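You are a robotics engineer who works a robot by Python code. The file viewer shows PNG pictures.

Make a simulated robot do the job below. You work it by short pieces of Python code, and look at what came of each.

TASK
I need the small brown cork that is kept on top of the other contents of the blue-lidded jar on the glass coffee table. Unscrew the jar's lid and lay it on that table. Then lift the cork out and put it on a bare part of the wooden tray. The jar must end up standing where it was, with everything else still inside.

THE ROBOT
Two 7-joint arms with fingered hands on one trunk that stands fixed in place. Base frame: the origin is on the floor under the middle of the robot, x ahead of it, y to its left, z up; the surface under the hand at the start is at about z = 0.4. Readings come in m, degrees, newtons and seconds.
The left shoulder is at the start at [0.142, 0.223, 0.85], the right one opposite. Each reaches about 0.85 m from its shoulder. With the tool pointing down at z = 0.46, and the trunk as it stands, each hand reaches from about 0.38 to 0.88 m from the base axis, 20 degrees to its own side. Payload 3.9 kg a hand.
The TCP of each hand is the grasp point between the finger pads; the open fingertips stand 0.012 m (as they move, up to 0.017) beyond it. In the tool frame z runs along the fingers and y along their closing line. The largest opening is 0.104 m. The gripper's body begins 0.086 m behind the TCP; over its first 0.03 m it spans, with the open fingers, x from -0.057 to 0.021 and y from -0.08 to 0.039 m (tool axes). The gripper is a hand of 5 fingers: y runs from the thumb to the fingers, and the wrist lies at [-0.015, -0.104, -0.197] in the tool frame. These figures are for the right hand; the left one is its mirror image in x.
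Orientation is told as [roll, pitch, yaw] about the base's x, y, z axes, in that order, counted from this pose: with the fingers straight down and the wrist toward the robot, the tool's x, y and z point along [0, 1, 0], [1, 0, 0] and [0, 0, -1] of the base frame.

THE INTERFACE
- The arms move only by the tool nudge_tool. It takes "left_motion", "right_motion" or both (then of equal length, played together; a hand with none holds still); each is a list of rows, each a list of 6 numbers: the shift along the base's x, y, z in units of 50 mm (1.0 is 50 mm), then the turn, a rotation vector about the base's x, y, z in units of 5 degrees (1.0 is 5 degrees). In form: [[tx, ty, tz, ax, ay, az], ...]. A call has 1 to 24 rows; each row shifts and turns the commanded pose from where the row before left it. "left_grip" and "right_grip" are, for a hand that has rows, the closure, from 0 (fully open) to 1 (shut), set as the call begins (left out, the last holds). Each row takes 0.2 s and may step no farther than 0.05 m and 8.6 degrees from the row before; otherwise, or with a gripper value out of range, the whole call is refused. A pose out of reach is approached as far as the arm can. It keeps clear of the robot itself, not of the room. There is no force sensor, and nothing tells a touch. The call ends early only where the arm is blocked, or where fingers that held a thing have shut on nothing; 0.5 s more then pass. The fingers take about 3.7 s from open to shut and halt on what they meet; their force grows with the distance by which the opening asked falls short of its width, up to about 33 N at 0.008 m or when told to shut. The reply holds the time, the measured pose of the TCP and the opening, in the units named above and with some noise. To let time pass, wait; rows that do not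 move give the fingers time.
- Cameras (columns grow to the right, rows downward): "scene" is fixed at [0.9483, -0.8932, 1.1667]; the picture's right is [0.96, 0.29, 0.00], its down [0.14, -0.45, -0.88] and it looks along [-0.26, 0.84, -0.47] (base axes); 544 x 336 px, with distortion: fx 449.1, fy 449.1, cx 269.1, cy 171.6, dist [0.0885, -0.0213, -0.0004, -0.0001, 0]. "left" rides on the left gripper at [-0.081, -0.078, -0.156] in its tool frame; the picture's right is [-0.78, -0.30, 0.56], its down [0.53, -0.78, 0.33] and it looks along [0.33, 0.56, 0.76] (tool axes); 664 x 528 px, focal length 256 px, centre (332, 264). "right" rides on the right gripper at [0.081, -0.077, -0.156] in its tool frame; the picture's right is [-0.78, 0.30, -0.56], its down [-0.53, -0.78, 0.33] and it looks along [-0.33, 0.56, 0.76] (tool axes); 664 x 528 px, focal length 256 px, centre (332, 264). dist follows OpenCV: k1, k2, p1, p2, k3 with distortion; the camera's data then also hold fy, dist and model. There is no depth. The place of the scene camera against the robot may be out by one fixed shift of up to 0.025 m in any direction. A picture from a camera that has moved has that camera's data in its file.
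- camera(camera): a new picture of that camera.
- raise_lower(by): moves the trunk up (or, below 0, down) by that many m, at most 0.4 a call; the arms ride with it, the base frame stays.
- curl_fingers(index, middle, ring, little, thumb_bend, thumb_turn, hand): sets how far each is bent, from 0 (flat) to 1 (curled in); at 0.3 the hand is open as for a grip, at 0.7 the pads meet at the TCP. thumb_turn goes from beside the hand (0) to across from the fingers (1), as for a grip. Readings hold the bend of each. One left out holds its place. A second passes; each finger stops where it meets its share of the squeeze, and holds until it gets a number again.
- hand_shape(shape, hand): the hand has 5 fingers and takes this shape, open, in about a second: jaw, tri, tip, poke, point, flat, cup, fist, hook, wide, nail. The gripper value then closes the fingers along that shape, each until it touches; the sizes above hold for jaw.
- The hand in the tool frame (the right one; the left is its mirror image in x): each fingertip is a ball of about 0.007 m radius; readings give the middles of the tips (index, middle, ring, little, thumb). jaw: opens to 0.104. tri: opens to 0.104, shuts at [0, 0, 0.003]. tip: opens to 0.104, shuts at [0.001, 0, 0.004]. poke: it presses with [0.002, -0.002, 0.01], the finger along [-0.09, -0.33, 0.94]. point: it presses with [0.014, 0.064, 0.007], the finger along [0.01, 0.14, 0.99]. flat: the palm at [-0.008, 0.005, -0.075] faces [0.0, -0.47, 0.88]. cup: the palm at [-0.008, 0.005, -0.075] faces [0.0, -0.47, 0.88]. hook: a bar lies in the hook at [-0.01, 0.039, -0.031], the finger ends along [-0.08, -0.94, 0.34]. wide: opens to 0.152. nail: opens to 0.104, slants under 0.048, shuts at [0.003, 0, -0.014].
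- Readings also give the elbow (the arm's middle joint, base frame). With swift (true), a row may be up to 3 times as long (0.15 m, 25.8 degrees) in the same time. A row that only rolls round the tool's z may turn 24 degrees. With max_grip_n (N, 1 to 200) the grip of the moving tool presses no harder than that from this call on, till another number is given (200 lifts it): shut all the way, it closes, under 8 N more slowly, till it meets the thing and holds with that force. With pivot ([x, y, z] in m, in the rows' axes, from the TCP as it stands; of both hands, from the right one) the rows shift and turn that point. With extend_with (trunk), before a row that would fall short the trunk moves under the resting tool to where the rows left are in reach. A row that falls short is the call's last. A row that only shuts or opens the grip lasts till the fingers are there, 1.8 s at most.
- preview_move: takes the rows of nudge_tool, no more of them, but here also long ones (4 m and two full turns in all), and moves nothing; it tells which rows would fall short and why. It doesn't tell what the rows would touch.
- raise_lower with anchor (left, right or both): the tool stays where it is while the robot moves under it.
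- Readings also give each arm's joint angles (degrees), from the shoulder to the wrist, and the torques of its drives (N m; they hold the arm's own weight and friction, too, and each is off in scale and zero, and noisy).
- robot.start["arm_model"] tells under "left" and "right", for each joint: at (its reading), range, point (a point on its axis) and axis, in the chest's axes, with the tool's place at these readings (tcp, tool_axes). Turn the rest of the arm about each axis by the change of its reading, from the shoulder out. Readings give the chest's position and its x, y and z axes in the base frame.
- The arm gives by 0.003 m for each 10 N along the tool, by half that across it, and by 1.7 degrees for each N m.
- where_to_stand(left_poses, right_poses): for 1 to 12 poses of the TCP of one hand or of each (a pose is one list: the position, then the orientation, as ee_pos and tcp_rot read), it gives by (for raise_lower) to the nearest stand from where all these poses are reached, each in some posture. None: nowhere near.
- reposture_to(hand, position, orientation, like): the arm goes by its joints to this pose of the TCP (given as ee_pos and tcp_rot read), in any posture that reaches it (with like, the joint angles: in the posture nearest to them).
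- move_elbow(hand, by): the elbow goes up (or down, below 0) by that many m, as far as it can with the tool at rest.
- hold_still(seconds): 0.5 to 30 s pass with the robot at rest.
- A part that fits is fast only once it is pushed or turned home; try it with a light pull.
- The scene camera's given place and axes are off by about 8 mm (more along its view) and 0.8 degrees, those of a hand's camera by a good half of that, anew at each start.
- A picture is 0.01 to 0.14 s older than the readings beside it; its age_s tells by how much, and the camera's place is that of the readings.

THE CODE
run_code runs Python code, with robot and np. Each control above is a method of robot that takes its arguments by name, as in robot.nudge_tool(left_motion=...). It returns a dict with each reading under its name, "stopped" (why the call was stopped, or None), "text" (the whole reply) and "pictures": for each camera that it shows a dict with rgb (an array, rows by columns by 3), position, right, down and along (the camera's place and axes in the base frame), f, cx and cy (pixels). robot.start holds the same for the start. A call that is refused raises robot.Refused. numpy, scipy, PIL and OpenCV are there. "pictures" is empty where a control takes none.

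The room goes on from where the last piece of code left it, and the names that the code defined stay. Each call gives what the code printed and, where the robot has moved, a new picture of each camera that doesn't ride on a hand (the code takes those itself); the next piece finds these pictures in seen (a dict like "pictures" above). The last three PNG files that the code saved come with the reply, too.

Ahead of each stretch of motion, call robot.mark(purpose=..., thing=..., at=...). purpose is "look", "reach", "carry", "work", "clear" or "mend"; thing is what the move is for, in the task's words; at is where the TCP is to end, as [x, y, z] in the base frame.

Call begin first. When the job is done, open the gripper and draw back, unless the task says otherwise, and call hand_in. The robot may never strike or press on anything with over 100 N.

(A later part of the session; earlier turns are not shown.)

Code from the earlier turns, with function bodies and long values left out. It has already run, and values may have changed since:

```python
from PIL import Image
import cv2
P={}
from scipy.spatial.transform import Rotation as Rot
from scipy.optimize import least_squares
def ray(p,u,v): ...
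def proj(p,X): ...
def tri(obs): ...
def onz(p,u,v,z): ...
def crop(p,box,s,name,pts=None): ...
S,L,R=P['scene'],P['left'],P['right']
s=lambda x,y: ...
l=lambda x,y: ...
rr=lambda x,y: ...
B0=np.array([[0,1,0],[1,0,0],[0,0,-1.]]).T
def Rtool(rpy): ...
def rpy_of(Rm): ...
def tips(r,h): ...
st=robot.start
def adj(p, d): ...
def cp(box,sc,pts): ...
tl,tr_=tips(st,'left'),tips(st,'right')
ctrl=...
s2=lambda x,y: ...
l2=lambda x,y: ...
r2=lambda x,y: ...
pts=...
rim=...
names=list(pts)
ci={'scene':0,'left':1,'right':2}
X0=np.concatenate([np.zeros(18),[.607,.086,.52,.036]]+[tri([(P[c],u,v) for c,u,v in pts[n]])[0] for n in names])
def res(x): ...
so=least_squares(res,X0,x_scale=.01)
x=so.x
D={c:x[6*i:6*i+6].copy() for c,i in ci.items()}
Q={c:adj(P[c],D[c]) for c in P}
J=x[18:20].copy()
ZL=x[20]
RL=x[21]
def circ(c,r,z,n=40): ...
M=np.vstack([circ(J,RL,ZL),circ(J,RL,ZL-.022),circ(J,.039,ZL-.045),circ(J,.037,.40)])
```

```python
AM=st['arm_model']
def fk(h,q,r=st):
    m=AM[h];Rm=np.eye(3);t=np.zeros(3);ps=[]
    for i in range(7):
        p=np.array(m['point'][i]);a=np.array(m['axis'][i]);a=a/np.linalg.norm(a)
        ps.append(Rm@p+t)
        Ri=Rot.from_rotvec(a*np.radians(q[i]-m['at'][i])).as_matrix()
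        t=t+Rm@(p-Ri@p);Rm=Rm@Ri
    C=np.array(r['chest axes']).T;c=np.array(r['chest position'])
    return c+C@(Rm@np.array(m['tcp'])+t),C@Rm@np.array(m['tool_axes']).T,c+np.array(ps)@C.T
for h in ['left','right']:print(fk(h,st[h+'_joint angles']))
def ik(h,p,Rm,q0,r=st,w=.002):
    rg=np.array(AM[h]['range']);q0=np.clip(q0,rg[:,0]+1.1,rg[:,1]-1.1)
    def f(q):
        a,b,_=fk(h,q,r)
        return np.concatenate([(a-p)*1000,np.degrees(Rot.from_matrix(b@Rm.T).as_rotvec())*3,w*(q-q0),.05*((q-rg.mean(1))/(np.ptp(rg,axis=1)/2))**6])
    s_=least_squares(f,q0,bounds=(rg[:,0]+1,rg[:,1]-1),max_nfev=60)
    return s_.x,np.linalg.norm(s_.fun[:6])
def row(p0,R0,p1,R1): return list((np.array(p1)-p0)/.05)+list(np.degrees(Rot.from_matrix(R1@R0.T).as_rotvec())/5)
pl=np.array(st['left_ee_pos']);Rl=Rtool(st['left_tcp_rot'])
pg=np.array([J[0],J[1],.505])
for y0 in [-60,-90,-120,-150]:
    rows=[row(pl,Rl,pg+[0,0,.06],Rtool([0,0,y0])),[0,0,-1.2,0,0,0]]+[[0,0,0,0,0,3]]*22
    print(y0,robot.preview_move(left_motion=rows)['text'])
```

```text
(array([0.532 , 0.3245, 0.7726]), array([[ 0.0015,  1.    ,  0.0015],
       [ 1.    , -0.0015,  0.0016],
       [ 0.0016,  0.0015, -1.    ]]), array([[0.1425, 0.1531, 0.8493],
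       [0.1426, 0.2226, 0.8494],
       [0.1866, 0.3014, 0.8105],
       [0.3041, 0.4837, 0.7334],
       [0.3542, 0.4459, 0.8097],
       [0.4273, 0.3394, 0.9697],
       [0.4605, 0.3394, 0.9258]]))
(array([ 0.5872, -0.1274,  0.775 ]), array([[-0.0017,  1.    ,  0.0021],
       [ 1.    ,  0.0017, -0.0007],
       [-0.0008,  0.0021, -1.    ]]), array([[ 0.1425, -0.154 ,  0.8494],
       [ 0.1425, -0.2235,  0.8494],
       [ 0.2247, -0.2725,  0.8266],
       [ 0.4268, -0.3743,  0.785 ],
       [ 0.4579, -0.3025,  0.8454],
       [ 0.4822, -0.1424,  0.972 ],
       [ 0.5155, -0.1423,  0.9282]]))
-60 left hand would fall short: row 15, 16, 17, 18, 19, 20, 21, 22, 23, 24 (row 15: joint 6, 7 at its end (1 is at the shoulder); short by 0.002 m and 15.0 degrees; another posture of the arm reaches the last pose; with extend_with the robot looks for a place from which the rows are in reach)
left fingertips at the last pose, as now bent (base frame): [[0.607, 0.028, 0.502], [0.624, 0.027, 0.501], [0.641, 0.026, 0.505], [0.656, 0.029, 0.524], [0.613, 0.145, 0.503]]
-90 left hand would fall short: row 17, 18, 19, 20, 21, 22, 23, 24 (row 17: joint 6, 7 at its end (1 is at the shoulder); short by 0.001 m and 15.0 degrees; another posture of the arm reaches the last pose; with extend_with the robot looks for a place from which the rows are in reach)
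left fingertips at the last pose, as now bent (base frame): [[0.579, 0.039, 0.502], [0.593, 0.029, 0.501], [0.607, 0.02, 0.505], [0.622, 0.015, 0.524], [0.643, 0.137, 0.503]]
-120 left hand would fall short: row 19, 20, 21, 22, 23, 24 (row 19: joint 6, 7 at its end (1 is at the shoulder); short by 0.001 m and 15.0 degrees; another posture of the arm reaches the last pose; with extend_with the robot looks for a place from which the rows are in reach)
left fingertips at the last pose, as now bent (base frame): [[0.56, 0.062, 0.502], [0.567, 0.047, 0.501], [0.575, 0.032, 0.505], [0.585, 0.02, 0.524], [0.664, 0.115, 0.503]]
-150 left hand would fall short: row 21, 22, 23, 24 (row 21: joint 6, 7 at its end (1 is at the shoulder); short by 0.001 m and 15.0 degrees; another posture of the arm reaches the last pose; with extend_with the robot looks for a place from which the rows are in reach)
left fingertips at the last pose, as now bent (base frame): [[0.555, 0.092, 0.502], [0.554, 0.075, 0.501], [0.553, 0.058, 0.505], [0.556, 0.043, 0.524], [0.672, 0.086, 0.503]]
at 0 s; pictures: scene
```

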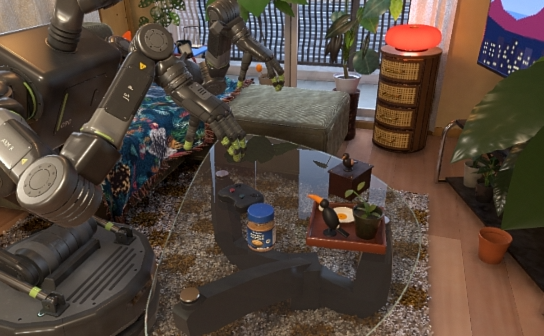

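```python
for y0 in [-180,-200,-220]:
    r0=list((pg+[0,0,.06]-pl)/.05)+[0,0,y0/5]
    rows=[r0,[0,0,-1.2,0,0,0]]+[[0,0,0,0,0,3]]*22
    print(y0,robot.preview_move(left_motion=rows)['text'])
q=np.array(st['left_joint angles'])
for y in list(range(0,-211,-30))+list(range(-180,151,30)):
    q,e=ik('left',pg,Rtool([0,0,y]),q);print(y,q.round(0),round(e,2),fk('left',q)[2][3])
def side(az,tilt):
    a,t=np.radians([az,tilt])
    z=np.array([np.cos(a)*np.cos(t),np.sin(a)*np.cos(t),-np.sin(t)])
    xx=np.array([np.cos(a)*np.sin(t),np.sin(a)*np.sin(t),np.cos(t)])
    return np.stack([xx,np.cross(z,xx),z],1)
pr=np.array(st['right_ee_pos']);Rr=Rtool(st['right_tcp_rot'])
for az in [40,60,80,100]:
  for tilt in [10,20]:
    Rm=side(az,tilt);p=np.array([J[0],J[1],.455]);pre=p-.1*Rm[:,2]
    q=np.array(st['right_joint angles'])
    rv=Rot.from_matrix(Rm@Rr.T).as_rotvec()
    for u in np.linspace(0,1,5)[1:]: q,e=ik('right',pr+(p-pr)*u,Rot.from_rotvec(rv*u).as_matrix()@Rr,q)
    print(az,tilt,rpy_of(Rm),'rot',np.degrees(np.linalg.norm(rv)).round(),q.round(),round(e,1),'elbow',fk('right',q)[2][3],'wrist',fk('right',q)[2][5])
    print('   ',robot.preview_move(right_motion=[row(pr,Rr,pre,Rm),row(pre,Rm,p,Rm)])['text'])
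```

```text
-180 left hand would fall short: row 23, 24 (row 23: joint 6, 7 at its end (1 is at the shoulder); short by 0.001 m and 15.0 degrees; another posture of the arm reaches the last pose; with extend_with the robot looks for a place from which the rows are in reach)
left fingertips at the last pose, as now bent (base frame): [[0.566, 0.12, 0.502], [0.557, 0.106, 0.501], [0.547, 0.092, 0.505], [0.542, 0.077, 0.524], [0.664, 0.057, 0.503]]
-200 left hand would fall short: row 24 (row 24: joint 6, 7 at its end (1 is at the shoulder); short by 0.002 m and 9.0 degrees; another posture of the arm reaches the last pose; with extend_with the robot looks for a place from which the rows are in reach)
left fingertips at the last pose, as now bent (base frame): [[0.58, 0.134, 0.502], [0.567, 0.124, 0.501], [0.553, 0.114, 0.505], [0.544, 0.102, 0.524], [0.651, 0.041, 0.503]]
-220 left hand would fall short: row 2 (row 2: joint 6, 7 at its end (1 is at the shoulder); short by 0.021 m and 0.0 degrees; another posture of the arm reaches the last pose; with extend_with the robot looks for a place from which the rows are in reach)
left fingertips at the last pose, as now bent (base frame): [[0.599, 0.143, 0.502], [0.583, 0.138, 0.501], [0.566, 0.133, 0.505], [0.553, 0.125, 0.524], [0.633, 0.031, 0.503]]
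0 [ 68.  25. -54. 105.  17. -87.  55.] 0.0 [0.3473 0.3445 0.6236]
-30 [ 71.  32. -54. 104.  38. -69.  25.] 0.0 [0.344  0.3828 0.6457]
-60 [ 75.  33. -53.  94.  64. -64. -15.] 0.0 [0.3553 0.389  0.6628]
-90 [ 81.  29. -56.  80.  85. -73. -54.] 0.0 [0.384  0.3671 0.6803]
-120 [ 89.  21. -62.  63.  96. -88. -86.] 0.0 [0.4197 0.3251 0.7065]
-150 [  96.   11.  -70.   46.   97. -103. -116.] 0.0 [0.4465 0.2676 0.7339]
-180 [ 101.    2.  -81.   34.   94. -112. -145.] 0.0 [0.4573 0.2145 0.7567]
-210 [ 105.   -1.  -93.   38.   91. -114. -169.] 0.0 [0.4602 0.197  0.7708]
-180 [ 104.    2.  -89.   34.  102. -109. -146.] 0.0 [0.4602 0.2154 0.7669]
-150 [ 101.   12.  -84.   46.  109.  -98. -117.] 0.0 [0.4535 0.2733 0.7574]
-120 [ 98.  24. -80.  63. 110. -79. -88.] 0.0 [0.4319 0.3382 0.7463]
-90 [ 95.  34. -80.  80. 102. -59. -55.] 0.0 [0.4042 0.3894 0.7424]
-60 [ 90.  39. -77.  94.  74. -50.  -9.] 0.0 [0.3803 0.4146 0.7296]
-30 [ 83.  37. -70. 104.  42. -61.  35.] 0.0 [0.3675 0.4063 0.6965]
0 [ 78.  30. -67. 105.  23. -83.  65.] 0.0 [0.3725 0.369  0.6665]
30 [  78.   20.  -67.   99.   16. -104.   89.] 0.0 [0.3889 0.3178 0.6544]
60 [  91.   14.  -80.   87.   34. -114.  124.] 0.0 [0.4312 0.2825 0.7051]
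90 [ 102.    7.  -93.   71.   60. -114.  153.] 0.0 [0.4568 0.2436 0.757 ]
120 [ 105.    1.  -96.   52.   78. -114.  171.] 3.21 [0.4612 0.2081 0.772 ]
150 [ 105.  -18. -146.    4.  136. -114.  171.] 14.25 [0.4381 0.11   0.7616]
40 10 [ 80.   0. -50.] rot 92.0 [ 30. -10. -38.  77. -90. -36. 171.] 3.6 elbow [ 0.1669 -0.1519  0.53  ] wrist [0.3969 0.0389 0.4799]
    right hand would fall short: row 2 (row 2: joint 7 at its end (1 is at the shoulder); short by 0.02 m and 0.0 degrees; another posture of the arm reaches the last pose; with extend_with the robot looks for a place from which the rows are in reach)
right fingertips at the last pose, as now bent (base frame): [[0.654, 0.044, 0.459], [0.653, 0.042, 0.442], [0.648, 0.038, 0.426], [0.63, 0.026, 0.415], [0.578, 0.132, 0.454]]
40 20 [ 70.   0. -50.] rot 84.0 [ 44.   1. -60.  81. -58. -59. 160.] 0.0 elbow [ 0.2415 -0.2121  0.5367] wrist [0.4013 0.0438 0.5084]
    every row is in reach
right fingertips at the last pose, as now bent (base frame): [[0.655, 0.045, 0.459], [0.652, 0.041, 0.442], [0.644, 0.035, 0.428], [0.626, 0.021, 0.42], [0.577, 0.132, 0.453]]
60 10 [ 80.   0. -30.] rot 85.0 [ 27. -11. -21.  80. -25.  -1.  98.] 0.0 elbow [ 0.1525 -0.1515  0.5293] wrist [ 0.4255 -0.032   0.4745]
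    every row is in reach
right fingertips at the last pose, as now bent (base frame): [[0.666, 0.06, 0.459], [0.666, 0.058, 0.442], [0.663, 0.052, 0.426], [0.65, 0.035, 0.415], [0.564, 0.117, 0.454]]
60 20 [ 70.   0. -30.] rot 76.0 [ 36.   3. -43.  86. -43. -26. 132.] 0.0 elbow [ 0.2035 -0.2284  0.5269] wrist [ 0.4287 -0.0265  0.5084]
    every row is in reach
right fingertips at the last pose, as now bent (base frame): [[0.667, 0.061, 0.459], [0.665, 0.057, 0.442], [0.66, 0.048, 0.428], [0.647, 0.029, 0.42], [0.564, 0.117, 0.453]]
80 10 [ 80.   0. -10.] rot 81.0 [ 46.  13. -49.  76.  23.   2.  83.] 0.0 elbow [ 0.2557 -0.2829  0.5471] wrist [ 0.4773 -0.0894  0.4745]
    every row is in reach
right fingertips at the last pose, as now bent (base frame): [[0.672, 0.08, 0.459], [0.672, 0.078, 0.442], [0.671, 0.071, 0.426], [0.665, 0.05, 0.415], [0.556, 0.098, 0.454]]
80 20 [ 70.   0. -10.] rot 71.0 [ 46.  13. -46.  83.  16. -12.  83.] 0.0 elbow [ 0.2519 -0.281   0.5453] wrist [ 0.4784 -0.0832  0.5084]
    every row is in reach
right fingertips at the last pose, as now bent (base frame): [[0.672, 0.081, 0.459], [0.672, 0.076, 0.442], [0.67, 0.066, 0.428], [0.664, 0.044, 0.42], [0.556, 0.098, 0.453]]
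100 10 [80.  0. 10.] rot 81.0 [ 52.   9. -39.  63. 116. -33. -17.] 0.0 elbow [ 0.2879 -0.2618  0.5576] wrist [ 0.5456 -0.1257  0.4746]
    every row is in reach
right fingertips at the last pose, as now bent (base frame): [[0.67, 0.1, 0.459], [0.672, 0.098, 0.442], [0.673, 0.092, 0.426], [0.675, 0.07, 0.415], [0.555, 0.078, 0.454]]
100 20 [70.  0. 10.] rot 71.0 [ 56.  15. -49.  71. 101. -24.   2.] 0.0 elbow [ 0.3044 -0.2928  0.5724] wrist [ 0.5445 -0.1194  0.5085]
    every row is in reach
right fingertips at the last pose, as now bent (base frame): [[0.67, 0.101, 0.459], [0.672, 0.096, 0.442], [0.674, 0.087, 0.428], [0.676, 0.064, 0.42], [0.555, 0.078, 0.453]]
at 0 s; pictures: scene
```

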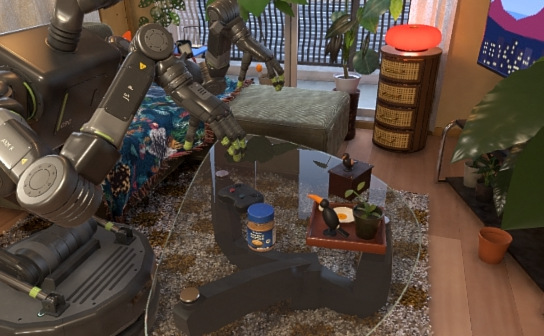

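```python
RH=side(80,15);pH=np.array([J[0],J[1],.453]);preH=pH-.095*RH[:,2]
Y0=-190
def lidpose(y,z):
    Rm=Rtool([0,0,y]);return np.array([J[0],J[1],z])-.005*Rm[:,0],Rm
p1,R1=lidpose(Y0,.575);p2,_=lidpose(Y0,.505)
Lr=[list((p1-pl)/.05)+[0,0,Y0/5],[0,0,-1.4,0,0,0]];Rr_=[row(pr,Rr,preH,RH),row(preH,RH,pH,RH)]
y=Y0
while y<120:
    Lr.append(row(*lidpose(y,.505),*lidpose(y+15.5,.505)));Rr_.append([0]*6);y+=15.5
print(len(Lr),robot.preview_move(left_motion=Lr,right_motion=Rr_)['text'])
```

```text
22 every row is in reach
left fingertips at the last pose, as now bent (base frame): [[0.594, 0.142, 0.502], [0.579, 0.134, 0.501], [0.563, 0.127, 0.505], [0.552, 0.116, 0.524], [0.647, 0.037, 0.503]]
right fingertips at the last pose, as now bent (base frame): [[0.672, 0.08, 0.457], [0.672, 0.077, 0.44], [0.671, 0.069, 0.425], [0.665, 0.047, 0.415], [0.556, 0.098, 0.452]]
at 0 s; pictures: scene
```

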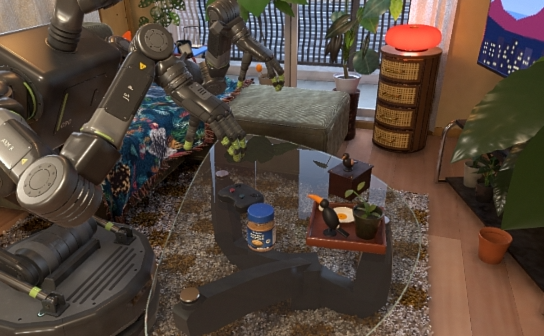

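```python
cmd={'left':(pl.copy(),Rtool([0,0,0])),'right':(pr.copy(),Rtool([0,0,0]))}
last=st
def rows_of(h,poses):
    o=[];c=cmd[h]
    for p in poses:o.append([float(v) for v in row(*c,*p)]);c=p
    return o
def report(r,hs=('left','right')):
    print('t',r['clock'],'stopped',r['stopped'],'chest',r['chest position'])
    for h in hs:
        print(h,'pos',r[h+'_ee_pos'],'err',np.array(r[h+'_ee_pos'])-cmd[h][0],'rot',r[h+'_tcp_rot'],'cmd',rpy_of(cmd[h][1]).round(1),'w',r[h+'_gripper_width'],'bend',r[h+'_bend'])
        print('   q',r[h+'_joint angles'],'tau',r[h+'_joint torques'])
def play(left=None,right=None,**kw):
    global last
    a={}
    if left:a['left_motion']=rows_of('left',left)
    if right:a['right_motion']=rows_of('right',right)
    r=robot.nudge_tool(**a,**kw);last=r
    if left:cmd['left']=left[-1]
    if right:cmd['right']=right[-1]
    report(r)
    if r['stopped']:print(r['text'])
    return r
def prev(left=None,right=None):
    a={}
    if left:a['left_motion']=rows_of('left',left)
    if right:a['right_motion']=rows_of('right',right)
    t=robot.preview_move(**a)['text'];print(t);return t.startswith('every row')
def ease(n):
    u=np.arange(1,n+1)/n;return u*u*(3-2*u)
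def line(a,b,n,e=True):
    rv=Rot.from_matrix(b[1]@a[1].T).as_rotvec()
    return [(a[0]+(np.array(b[0])-a[0])*u,Rot.from_rotvec(rv*u).as_matrix()@a[1]) for u in (ease(n) if e else np.arange(1,n+1)/n)]
RAW=[]
def cam(c):
    r=robot.camera(camera=c);p=r['pictures'][c];RAW.append((c,p,r));return adj(p,D[c])
w=np.ones(24);w[0]=w[-1]=.5;w[1]=w[-2]=.85;uy=np.cumsum(w)/w.sum()
Lp=[(pl+(p1-pl)*u,Rtool([0,0,Y0*v])) for u,v in zip(ease(24),uy)]
Rp=line(cmd['right'],(preH,RH),18);Rp+=[Rp[-1]]*6
if prev(Lp,Rp):
    robot.mark(purpose='reach',thing='blue-lidded jar and its lid',at=p1.tolist())
    r=play(Lp,Rp)
    A1={c:cam(c) for c in ['left','right']}
    M=np.vstack([circ(J,RL,ZL),circ(J,RL,ZL-.021),circ(J,.037,.40)])
    for c in A1:crop(A1[c],(0,0,664,528),2,c+'.png',proj(A1[c],M))
```

```text
every row is in reach
left fingertips at the last pose, as now bent (base frame): [[0.558, 0.107, 0.572], [0.554, 0.09, 0.571], [0.55, 0.074, 0.575], [0.55, 0.059, 0.594], [0.672, 0.081, 0.573]]
right fingertips at the last pose, as now bent (base frame): [[0.656, -0.01, 0.482], [0.656, -0.013, 0.465], [0.655, -0.022, 0.45], [0.649, -0.043, 0.44], [0.54, 0.008, 0.476]]
t 6.0 stopped None chest [0.1117, -0.0006, 0.8786]
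left pos [0.6149, 0.0908, 0.5762] err [-0.0004 -0.0004  0.0012] rot [-0.2, 0.1, 169.9] cmd [  0.   0. 170.] w 0.1038 bend [0.3, 0.3, 0.3, 0.3, 0.3, 0.97]
   q [110.8, 5.5, -92.7, 45.0, 106.0, -114.1, -147.4] tau [22.66, 0.64, 4.68, 1.56, 0.43, -0.42, 0.06]
right pos [0.5987, -0.0039, 0.4771] err [ 0.0002  0.0002 -0.0005] rot [74.9, 0.1, -9.6] cmd [ 75.   0. -10.] w 0.1036 bend [0.3, 0.3, 0.3, 0.3, 0.3, 0.97]
   q [44.1, 29.2, -49.0, 90.8, 27.2, -2.6, 84.9] tau [13.93, 2.09, 4.8, 4.24, -0.13, 0.83, -0.12]
at 6 s; pictures: scene, left.png, right.png
```

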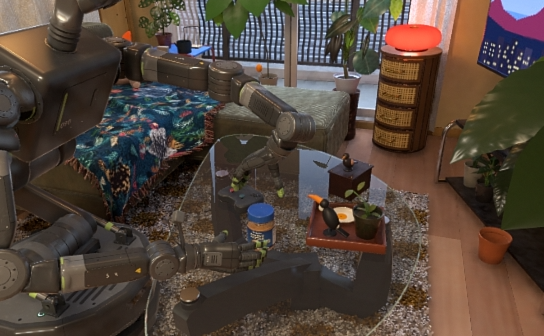

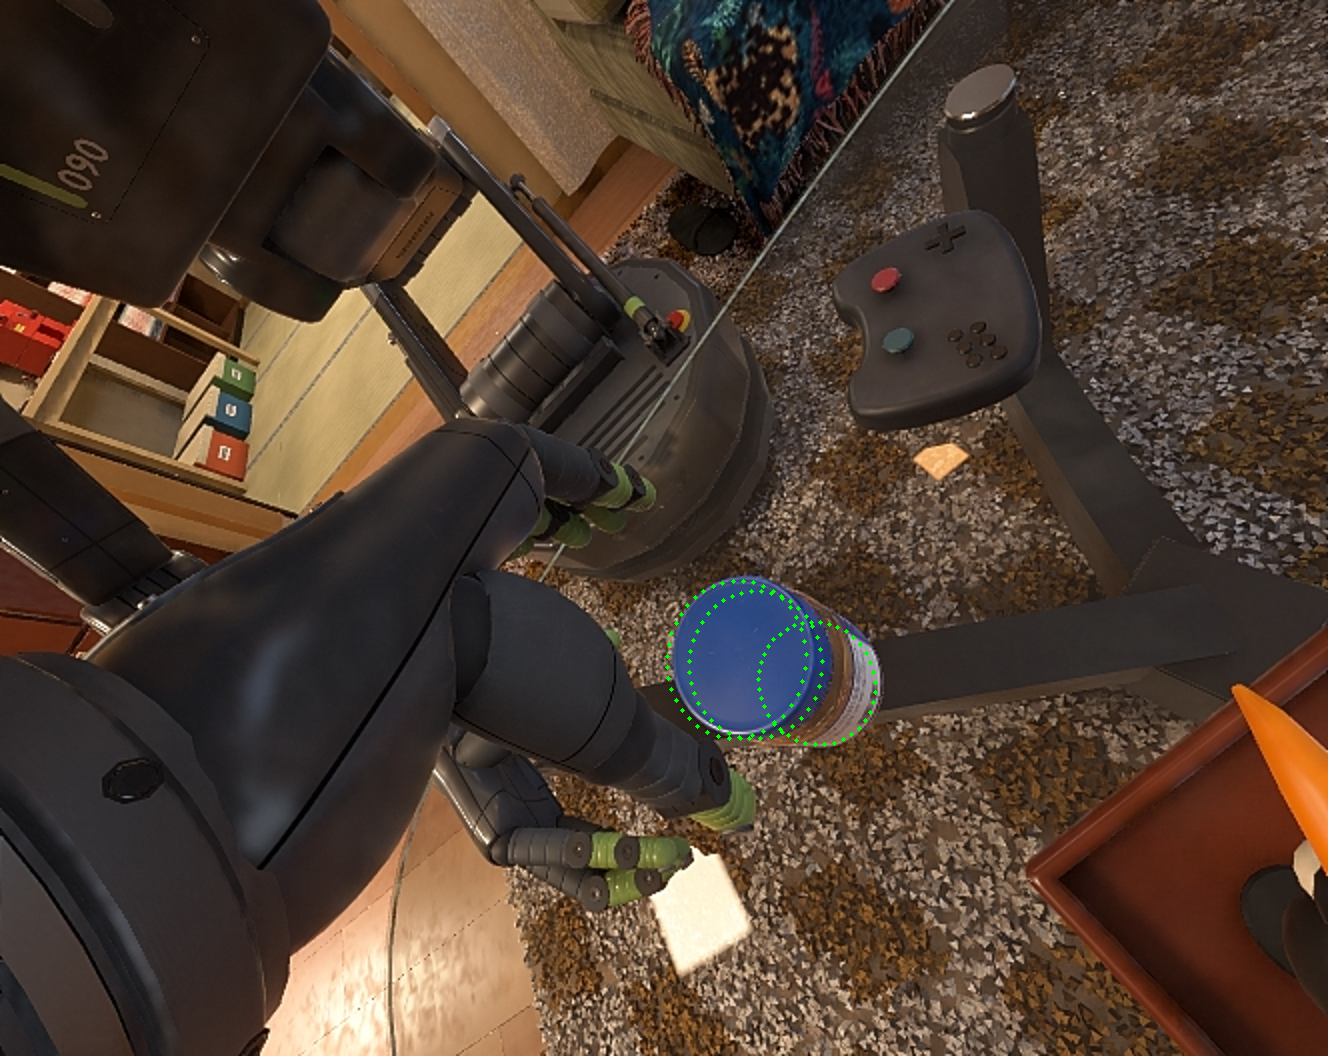

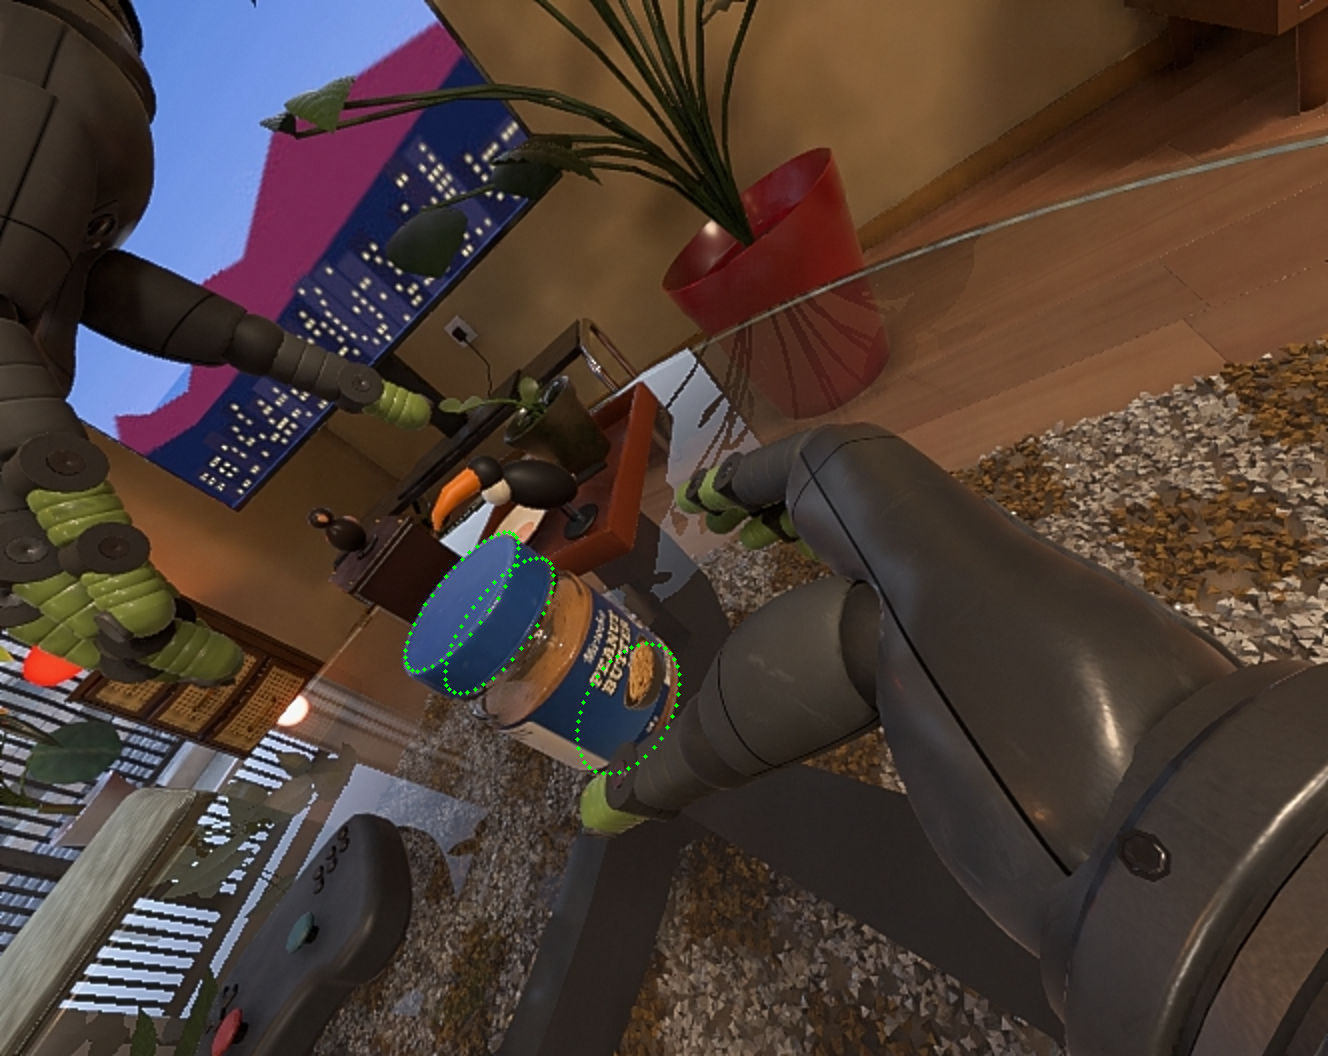

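```python
def camavg(c,n=4):
    ps=[robot.camera(camera=c)['pictures'][c] for _ in range(n)]
    p=dict(ps[-1]);p['rgb']=np.mean([q['rgb'] for q in ps],0).round().astype(np.uint8)
    for k in ['position','right','down','along']:p[k]=np.mean([q[k] for q in ps],0)
    return p
P1={c:camavg(c,3) for c in ['left','right']}
A1={c:adj(P1[c],D[c]) for c in P1}
crop(A1['left'],(325,275,450,385),8,'left.png',proj(A1['left'],M))
crop(A1['right'],(190,255,350,395),7,'right.png',proj(A1['right'],M))
```

```text
at 6 s; pictures: left.png, right.png
```

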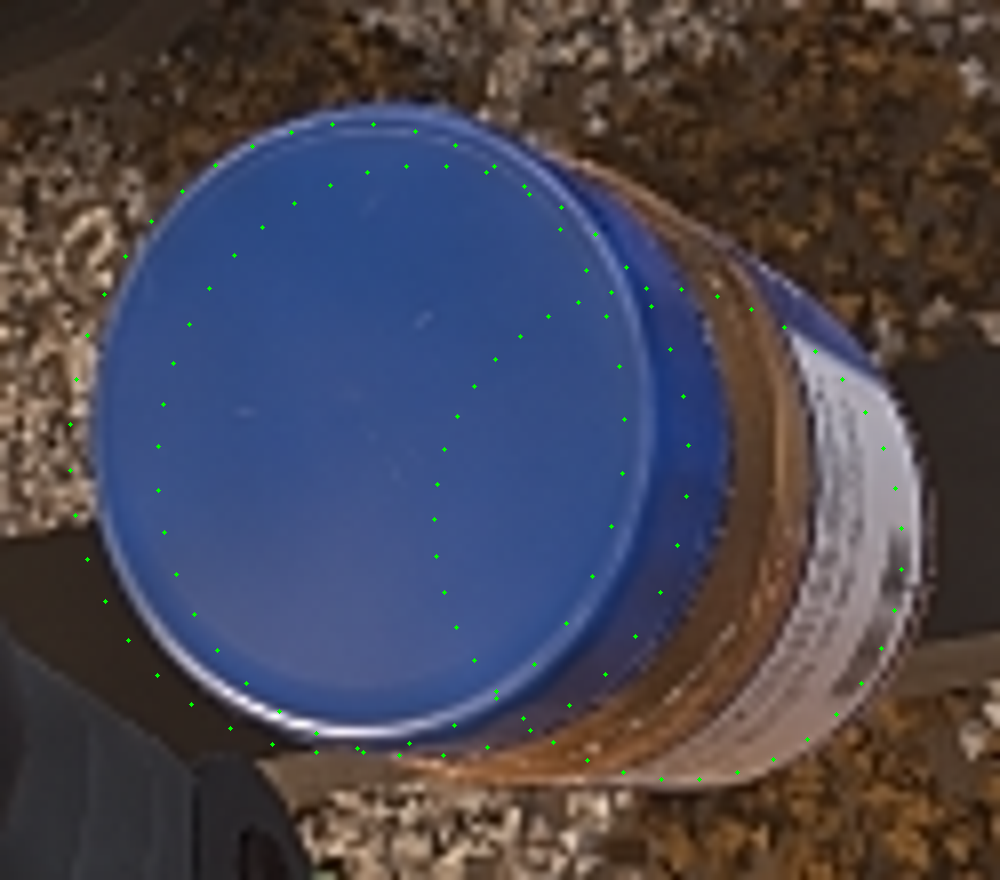

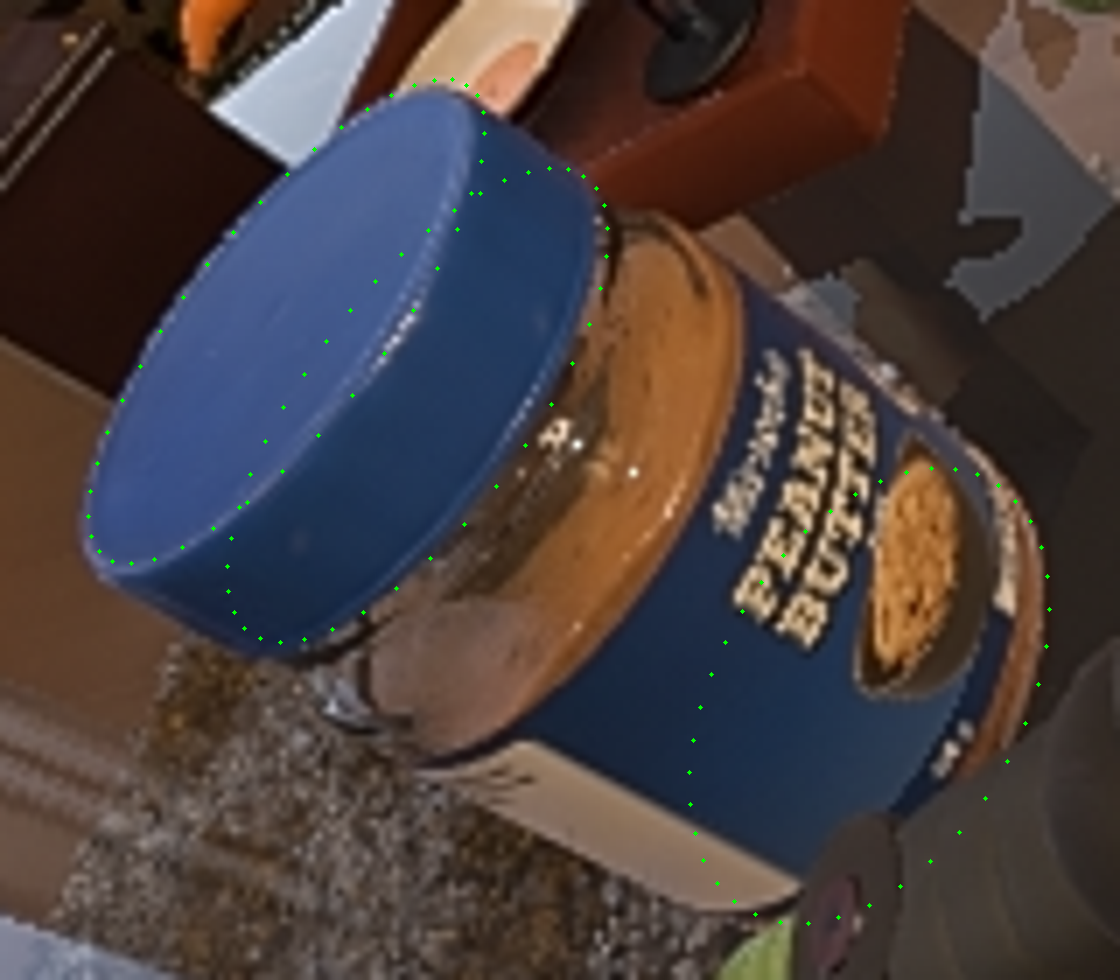

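```python
V={'scene':('scene',P['scene']),'left':('left',P['left']),'right':('right',P['right']),'l1':('left',P1['left']),'r1':('right',P1['right'])}
rim['l1']=cp((325,275),8,[(92,430),(125,280),(220,160),(380,103),(500,135),(590,225),(650,400),(610,560),(500,690),(350,742),(220,700),(125,580)])
rim['r1']=cp((190,255),7,[(84,520),(110,420),(190,290),(300,160),(420,88),(465,100),(475,150),(410,310),(300,450),(200,540),(120,572)])
h2=lambda v,x,y:(v,x/2-.5,y/2-.5)
pts['red']+=[h2('l1',886,279)];pts['teal']+=[h2('l1',898,340),h2('r1',300,931)];pts['beak']+=[h2('l1',1234,687),h2('r1',438,530)];pts['tNR']+=[h2('l1',1031,872)];pts['disc']+=[h2('l1',981,91)]
def BA():
    names=list(pts);vs=[v for v in V if v!='scene'];n0=22+6*len(vs)
    X0=np.concatenate([D['scene'],D['left'],D['right'],[J[0],J[1],ZL,RL],np.zeros(6*len(vs))]+[tri([(V[c][1],u,v) for c,u,v in pts[n]])[0] for n in names])
    def cams(x):
        Q={}
        for v,(c,p) in V.items():
            d=x[6*ci[c]:6*ci[c]+6].copy()
            if v in vs:d+=x[22+6*vs.index(v):28+6*vs.index(v)]
            Q[v]=adj(p,d)
        return Q
    def res(x):
        Q=cams(x)
        o=[x[0:3]/.015,x[3:6]/np.radians(.6),x[6:9]/.003,x[9:12]/np.radians(.35),x[12:15]/.003,x[15:18]/np.radians(.35),x[22:n0]/np.tile([.0005]*3+[.002]*3,len(vs))]
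        for c,X,uv in ctrl:o.append((proj(Q[c],X)[0]-uv)/(.7 if c=='scene' else 1.5))
        for k,n in enumerate(names):
            for c,u,v in pts[n]:o.append((proj(Q[c],x[n0+3*k:n0+3+3*k])[0]-[u,v])/1.)
        for c in rim:
            e=[]
            for u,v in rim[c]:
                X=onz(Q[c],u,v,x[20]);d=X[:2]-x[18:20];n=np.linalg.norm(d);X[:2]=x[18:20]+d/n*x[21]
                a,b=proj(Q[c],[X,X+1e-4*np.array([-d[1],d[0],0])/n]);t=(b-a)/np.linalg.norm(b-a)
                e.append((t[0]*(v-a[1])-t[1]*(u-a[0]))/.7)
            o.append(e)
        return np.concatenate(o)
    so=least_squares(res,X0,x_scale=.01,max_nfev=12);x=so.x
    print(so.cost,len(so.fun));print(x[:18].reshape(3,6));print('lid',x[18:22], np.sqrt(np.diag(np.linalg.inv(so.jac.T@so.jac)))[18:22])
    for k,n in enumerate(names):print(n,x[n0+3*k:n0+3+3*k])
    return x,cams(x)
x,Q=BA()
D={c:x[6*i:6*i+6].copy() for c,i in ci.items()};J=x[18:20].copy();ZL=x[20];RL=x[21]
```

```text
17.290172461785986 181
[[-0.0008  0.0003  0.0108  0.0109 -0.0077  0.0052]
 [ 0.0007  0.0016  0.0028 -0.0032 -0.0052  0.0044]
 [ 0.0003 -0.0007  0.0029 -0.0021  0.0013  0.007 ]]
lid [0.6143 0.0882 0.5127 0.0351] [0.0007 0.0007 0.001  0.0002]
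tNR [0.7374 0.1182 0.4211]
tFR [0.9467 0.1417 0.4266]
tFL [0.9248 0.3359 0.4295]
tNL [0.7138 0.3151 0.4225]
disc [0.3375 0.465  0.3954]
disc2 [ 0.5093 -0.1496  0.3991]
red [0.4468 0.2927 0.4365]
teal [0.4917 0.2644 0.4371]
beak [0.7158 0.2102 0.5015]
yolk [0.8086 0.2781 0.4104]
at 6 s; pictures: none, as the robot has not moved
```

```python
pH=np.array([J[0],J[1],.453]);ZG=.507
Rp=line(cmd['right'],(pH,RH),8);Lp=line(cmd['left'],lidpose(Y0,ZG),8)
if prev(Lp,Rp):
    robot.mark(purpose='reach',thing='blue-lidded jar and its lid',at=Lp[-1][0].tolist())
    r=play(Lp,Rp)
    if not r['stopped']:
        robot.mark(purpose='reach',thing='blue-lidded jar',at=pH.tolist())
        r=play(right=[cmd['right']],right_grip=1.0)
        print(r['right_fingertips'])
    A2={c:cam(c) for c in ['left','right']}
    M=np.vstack([circ(J,RL,ZL),circ(J,RL,ZL-.022),circ(J,.037,.40)])
    for c in A2:crop(A2[c],(130,180,530,500),3,c+'.png',proj(A2[c],M))
    crop(cam('scene'),(170,120,340,290),6,'s.png')
```

```text
every row is in reach
left fingertips at the last pose, as now bent (base frame): [[0.558, 0.109, 0.504], [0.554, 0.092, 0.503], [0.55, 0.076, 0.507], [0.55, 0.061, 0.526], [0.672, 0.083, 0.505]]
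right fingertips at the last pose, as now bent (base frame): [[0.672, 0.083, 0.457], [0.672, 0.079, 0.44], [0.671, 0.071, 0.425], [0.665, 0.049, 0.415], [0.556, 0.1, 0.451]]
t 8.1 stopped None chest [0.1117, -0.0002, 0.8786]
left pos [0.6126, 0.0934, 0.5069] err [-0.0026  0.0003 -0.0001] rot [-0.1, 0.1, 169.9] cmd [  0.   0. 170.] w 0.1038 bend [0.3, 0.3, 0.3, 0.3, 0.3, 0.97]
   q [104.3, 2.2, -93.8, 36.9, 100.9, -109.5, -153.4] tau [23.47, -0.66, 4.01, 1.72, 0.21, -0.59, -0.05]
right pos [0.6158, 0.0891, 0.4521] err [ 0.0015  0.0009 -0.0009] rot [74.9, 0.1, -9.6] cmd [ 75.   0. -10.] w 0.1036 bend [0.3, 0.3, 0.3, 0.3, 0.3, 0.97]
   q [45.8, 12.4, -48.2, 77.4, 22.5, -3.0, 79.7] tau [14.56, -3.46, 3.7, 4.72, -0.24, 0.78, -0.13]
t 10.1 stopped None chest [0.1115, -0.0002, 0.8786]
left pos [0.613, 0.0934, 0.5073] err [-0.0022  0.0003  0.0003] rot [-0.1, 0.1, 169.9] cmd [  0.   0. 170.] w 0.1038 bend [0.3, 0.3, 0.3, 0.3, 0.3, 0.97]
   q [104.3, 2.1, -93.8, 36.6, 100.8, -109.6, -153.6] tau [22.57, -0.65, 3.94, 1.45, 0.31, -0.5, -0.01]
right pos [0.6142, 0.0896, 0.4517] err [-0.0001  0.0014 -0.0013] rot [74.9, 0.0, -9.6] cmd [ 75.   0. -10.] w 0.0664 bend [0.43, 0.43, 0.44, 0.47, 0.48, 0.99]
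   q [45.6, 12.3, -48.1, 77.5, 22.3, -3.0, 79.5] tau [16.79, -1.92, 3.98, 4.06, -0.02, 0.8, -0.04]
[[0.0055, 0.0426, 0.0037], [-0.0111, 0.0411, 0.0036], [-0.0286, 0.0418, -0.0003], [-0.0416, 0.0399, -0.0118], [-0.0003, -0.0409, 0.0034]]
at 10 s; pictures: scene, left.png, right.png, s.png
```

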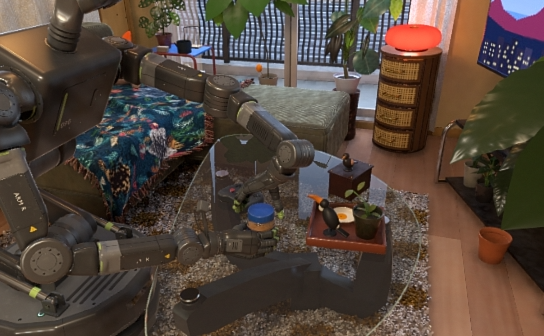

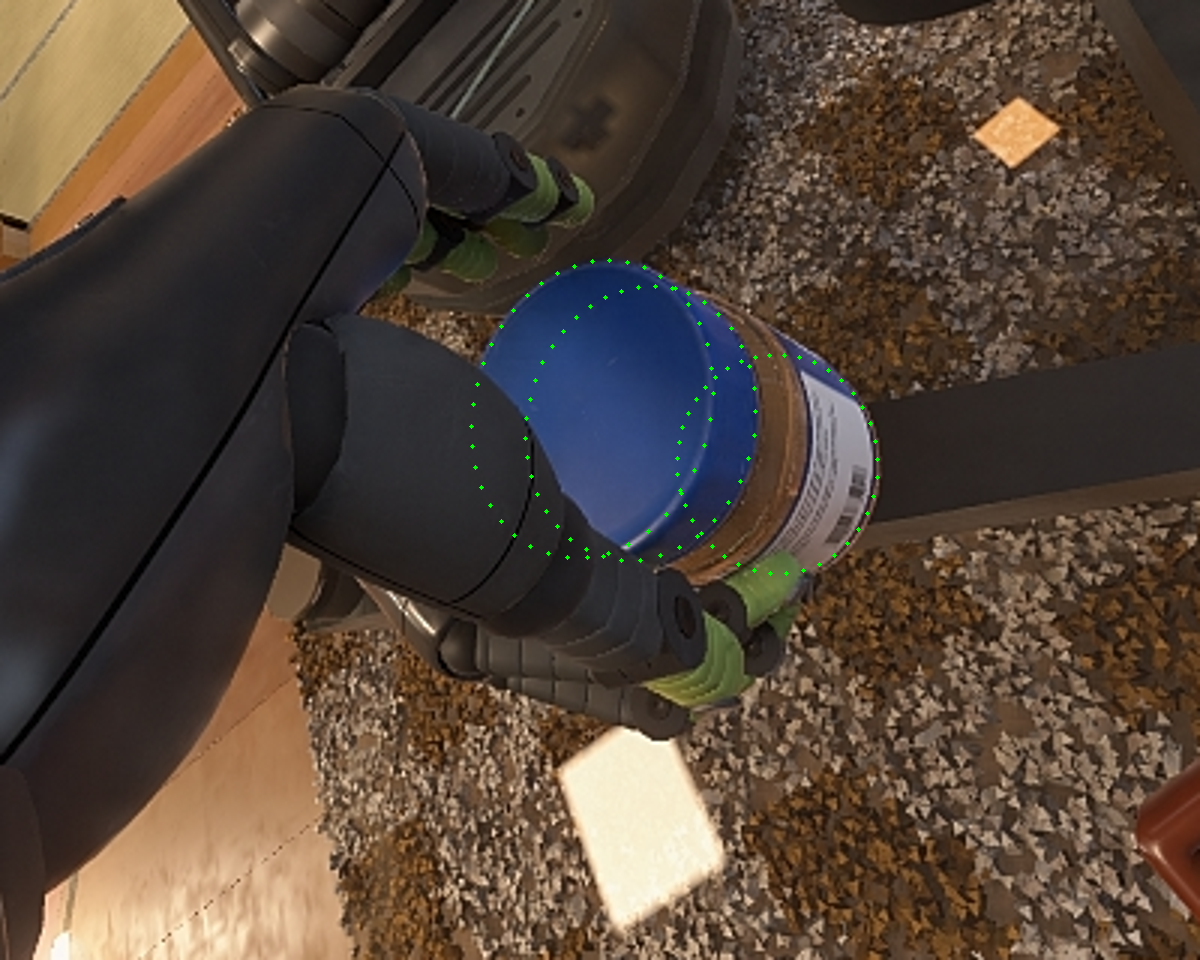

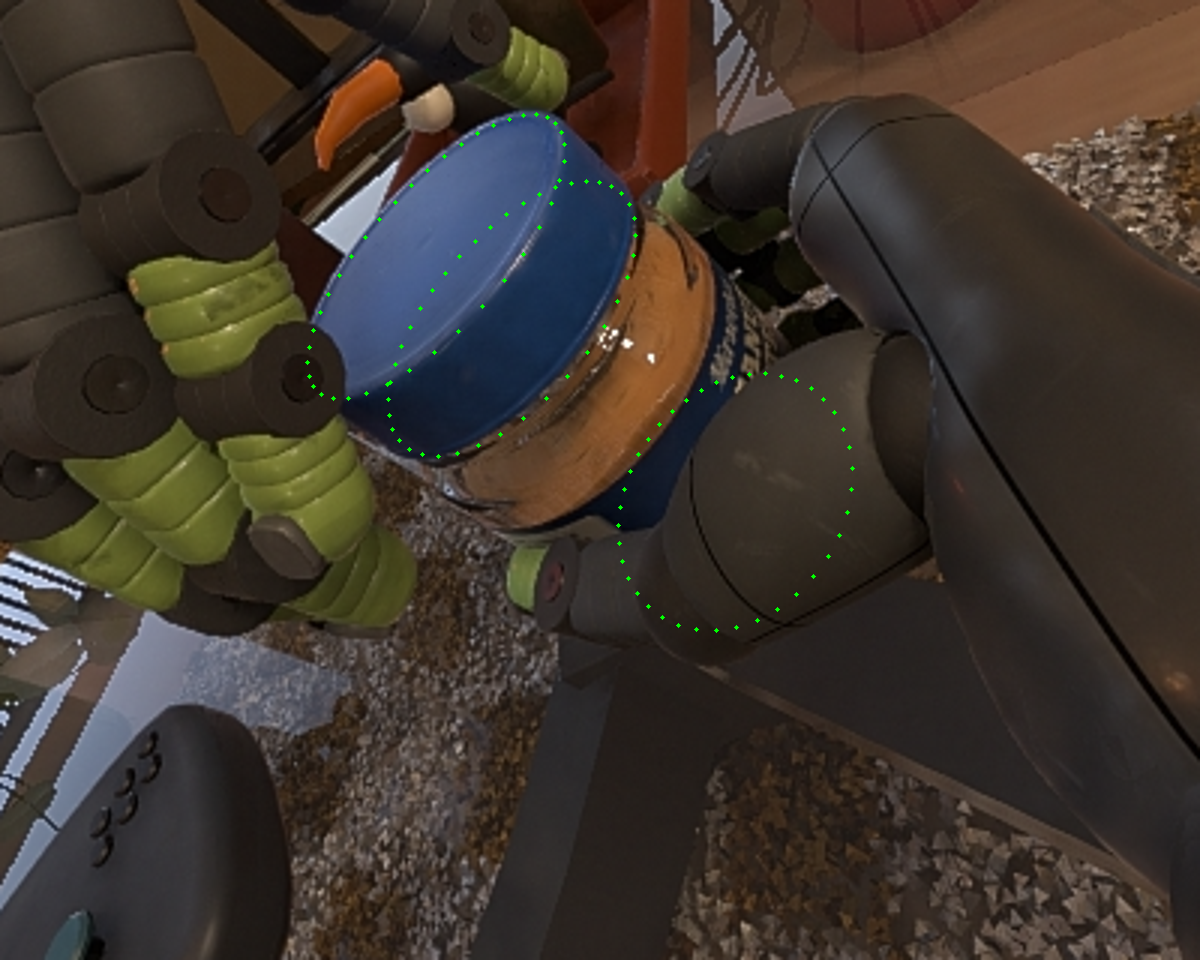

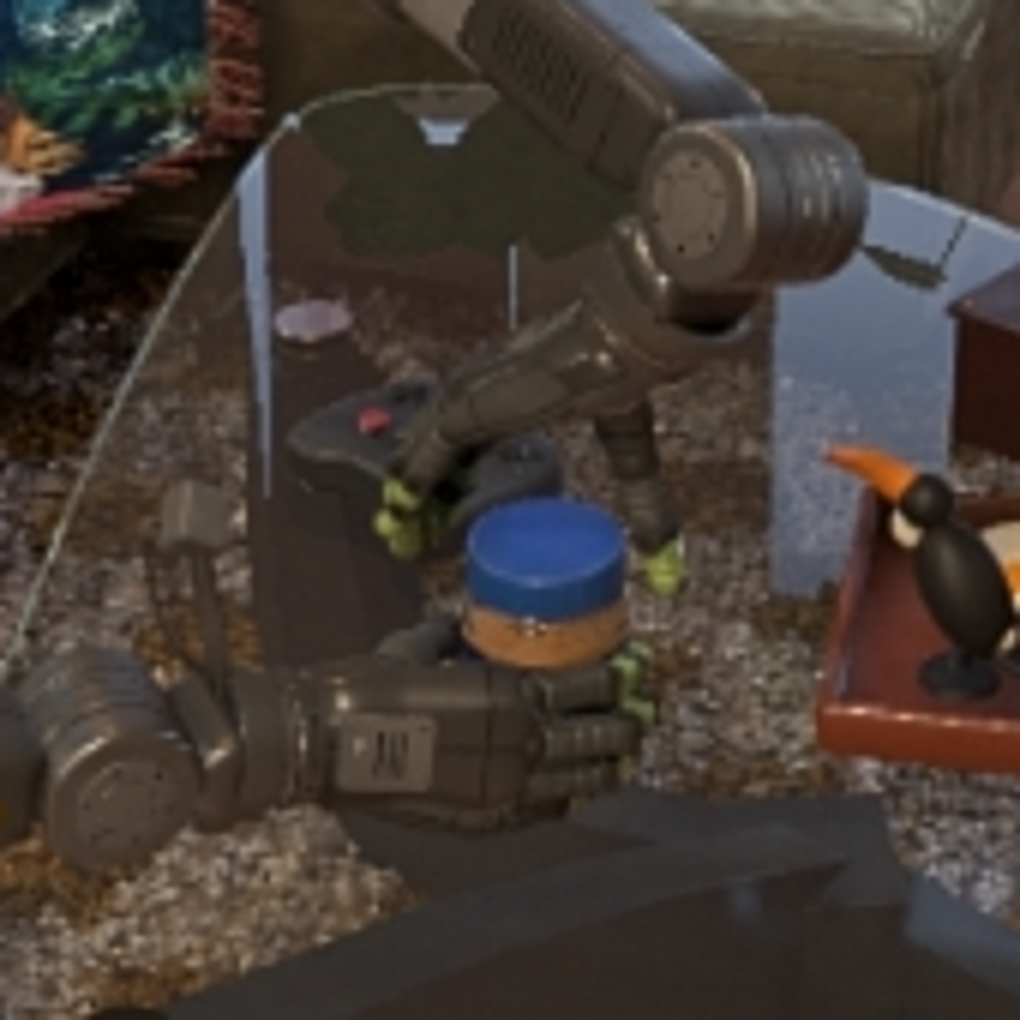

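```python
robot.mark(purpose='reach',thing="jar's lid",at=cmd['left'][0].tolist())
r=play(left=[cmd['left']],left_grip=1.0);print(r['left_fingertips'])
B={c:cam(c) for c in ['left','right']}
PITCH=.003
def tp(y):return lidpose(y,ZG+PITCH*(y-Y0)/360)
Lp=[tp(Y0+a) for a in [2,6,12,19,26,32]]
robot.mark(purpose='work',thing="jar's lid",at=Lp[-1][0].tolist())
r=play(left=Lp);print(r['left_fingertips'])
A3={c:cam(c) for c in ['left','right']}
crop(B['right'],(130,180,530,500),3,'s.png',proj(B['right'],M))
for c in A3:crop(A3[c],(130,180,530,500),3,c+'.png',proj(A3[c],M))
```

```text
t 12.3 stopped None chest [0.1118, -0.0002, 0.8786]
left pos [0.6156, 0.0924, 0.5082] err [ 0.0004 -0.0007  0.0012] rot [-0.1, 0.3, 169.8] cmd [  0.   0. 170.] w 0.0582 bend [0.45, 0.44, 0.49, 0.49, 0.5, 0.99]
   q [104.4, 2.0, -93.8, 36.6, 100.7, -109.4, -153.7] tau [21.7, 0.14, 3.96, 2.05, 0.75, -0.92, 0.15]
right pos [0.6141, 0.0898, 0.4517] err [-0.0002  0.0016 -0.0013] rot [74.9, 0.1, -9.5] cmd [ 75.   0. -10.] w 0.061 bend [0.43, 0.43, 0.44, 0.48, 0.52, 1.0]
   q [45.6, 12.3, -48.2, 77.5, 22.4, -3.0, 79.6] tau [17.01, -0.75, 4.41, 3.96, -0.01, 0.63, -0.06]
[[-0.0076, 0.0393, 0.0042], [0.0112, 0.0412, 0.0035], [0.0274, 0.0346, 0.0005], [0.0425, 0.0374, -0.0122], [-0.0011, -0.0398, 0.0022]]
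t 13.9 stopped None chest [0.1116, -0.0003, 0.8786]
left pos [0.6131, 0.091, 0.5063] err [ 0.0007 -0.0019 -0.001 ] rot [0.1, 0.1, -158.6] cmd [   0.    0. -158.] w 0.0548 bend [0.45, 0.45, 0.51, 0.49, 0.55, 0.95]
   q [102.4, 10.8, -87.9, 44.2, 109.8, -99.5, -125.0] tau [21.81, 1.73, 4.69, 1.87, 0.5, -1.02, 0.38]
right pos [0.6138, 0.0893, 0.4521] err [-0.0005  0.0011 -0.0009] rot [74.9, 0.1, -9.4] cmd [ 75.   0. -10.] w 0.0602 bend [0.43, 0.43, 0.44, 0.48, 0.54, 1.0]
   q [46.2, 12.8, -48.9, 77.5, 22.9, -2.8, 79.9] tau [15.96, -0.77, 5.29, 3.76, -0.2, 0.51, -0.13]
[[-0.0054, 0.0401, 0.0044], [0.0122, 0.0401, 0.0046], [0.0279, 0.0323, 0.0004], [0.0425, 0.0374, -0.0122], [-0.0094, -0.0394, 0.0033]]
at 14 s; pictures: scene, s.png, left.png, right.png
```

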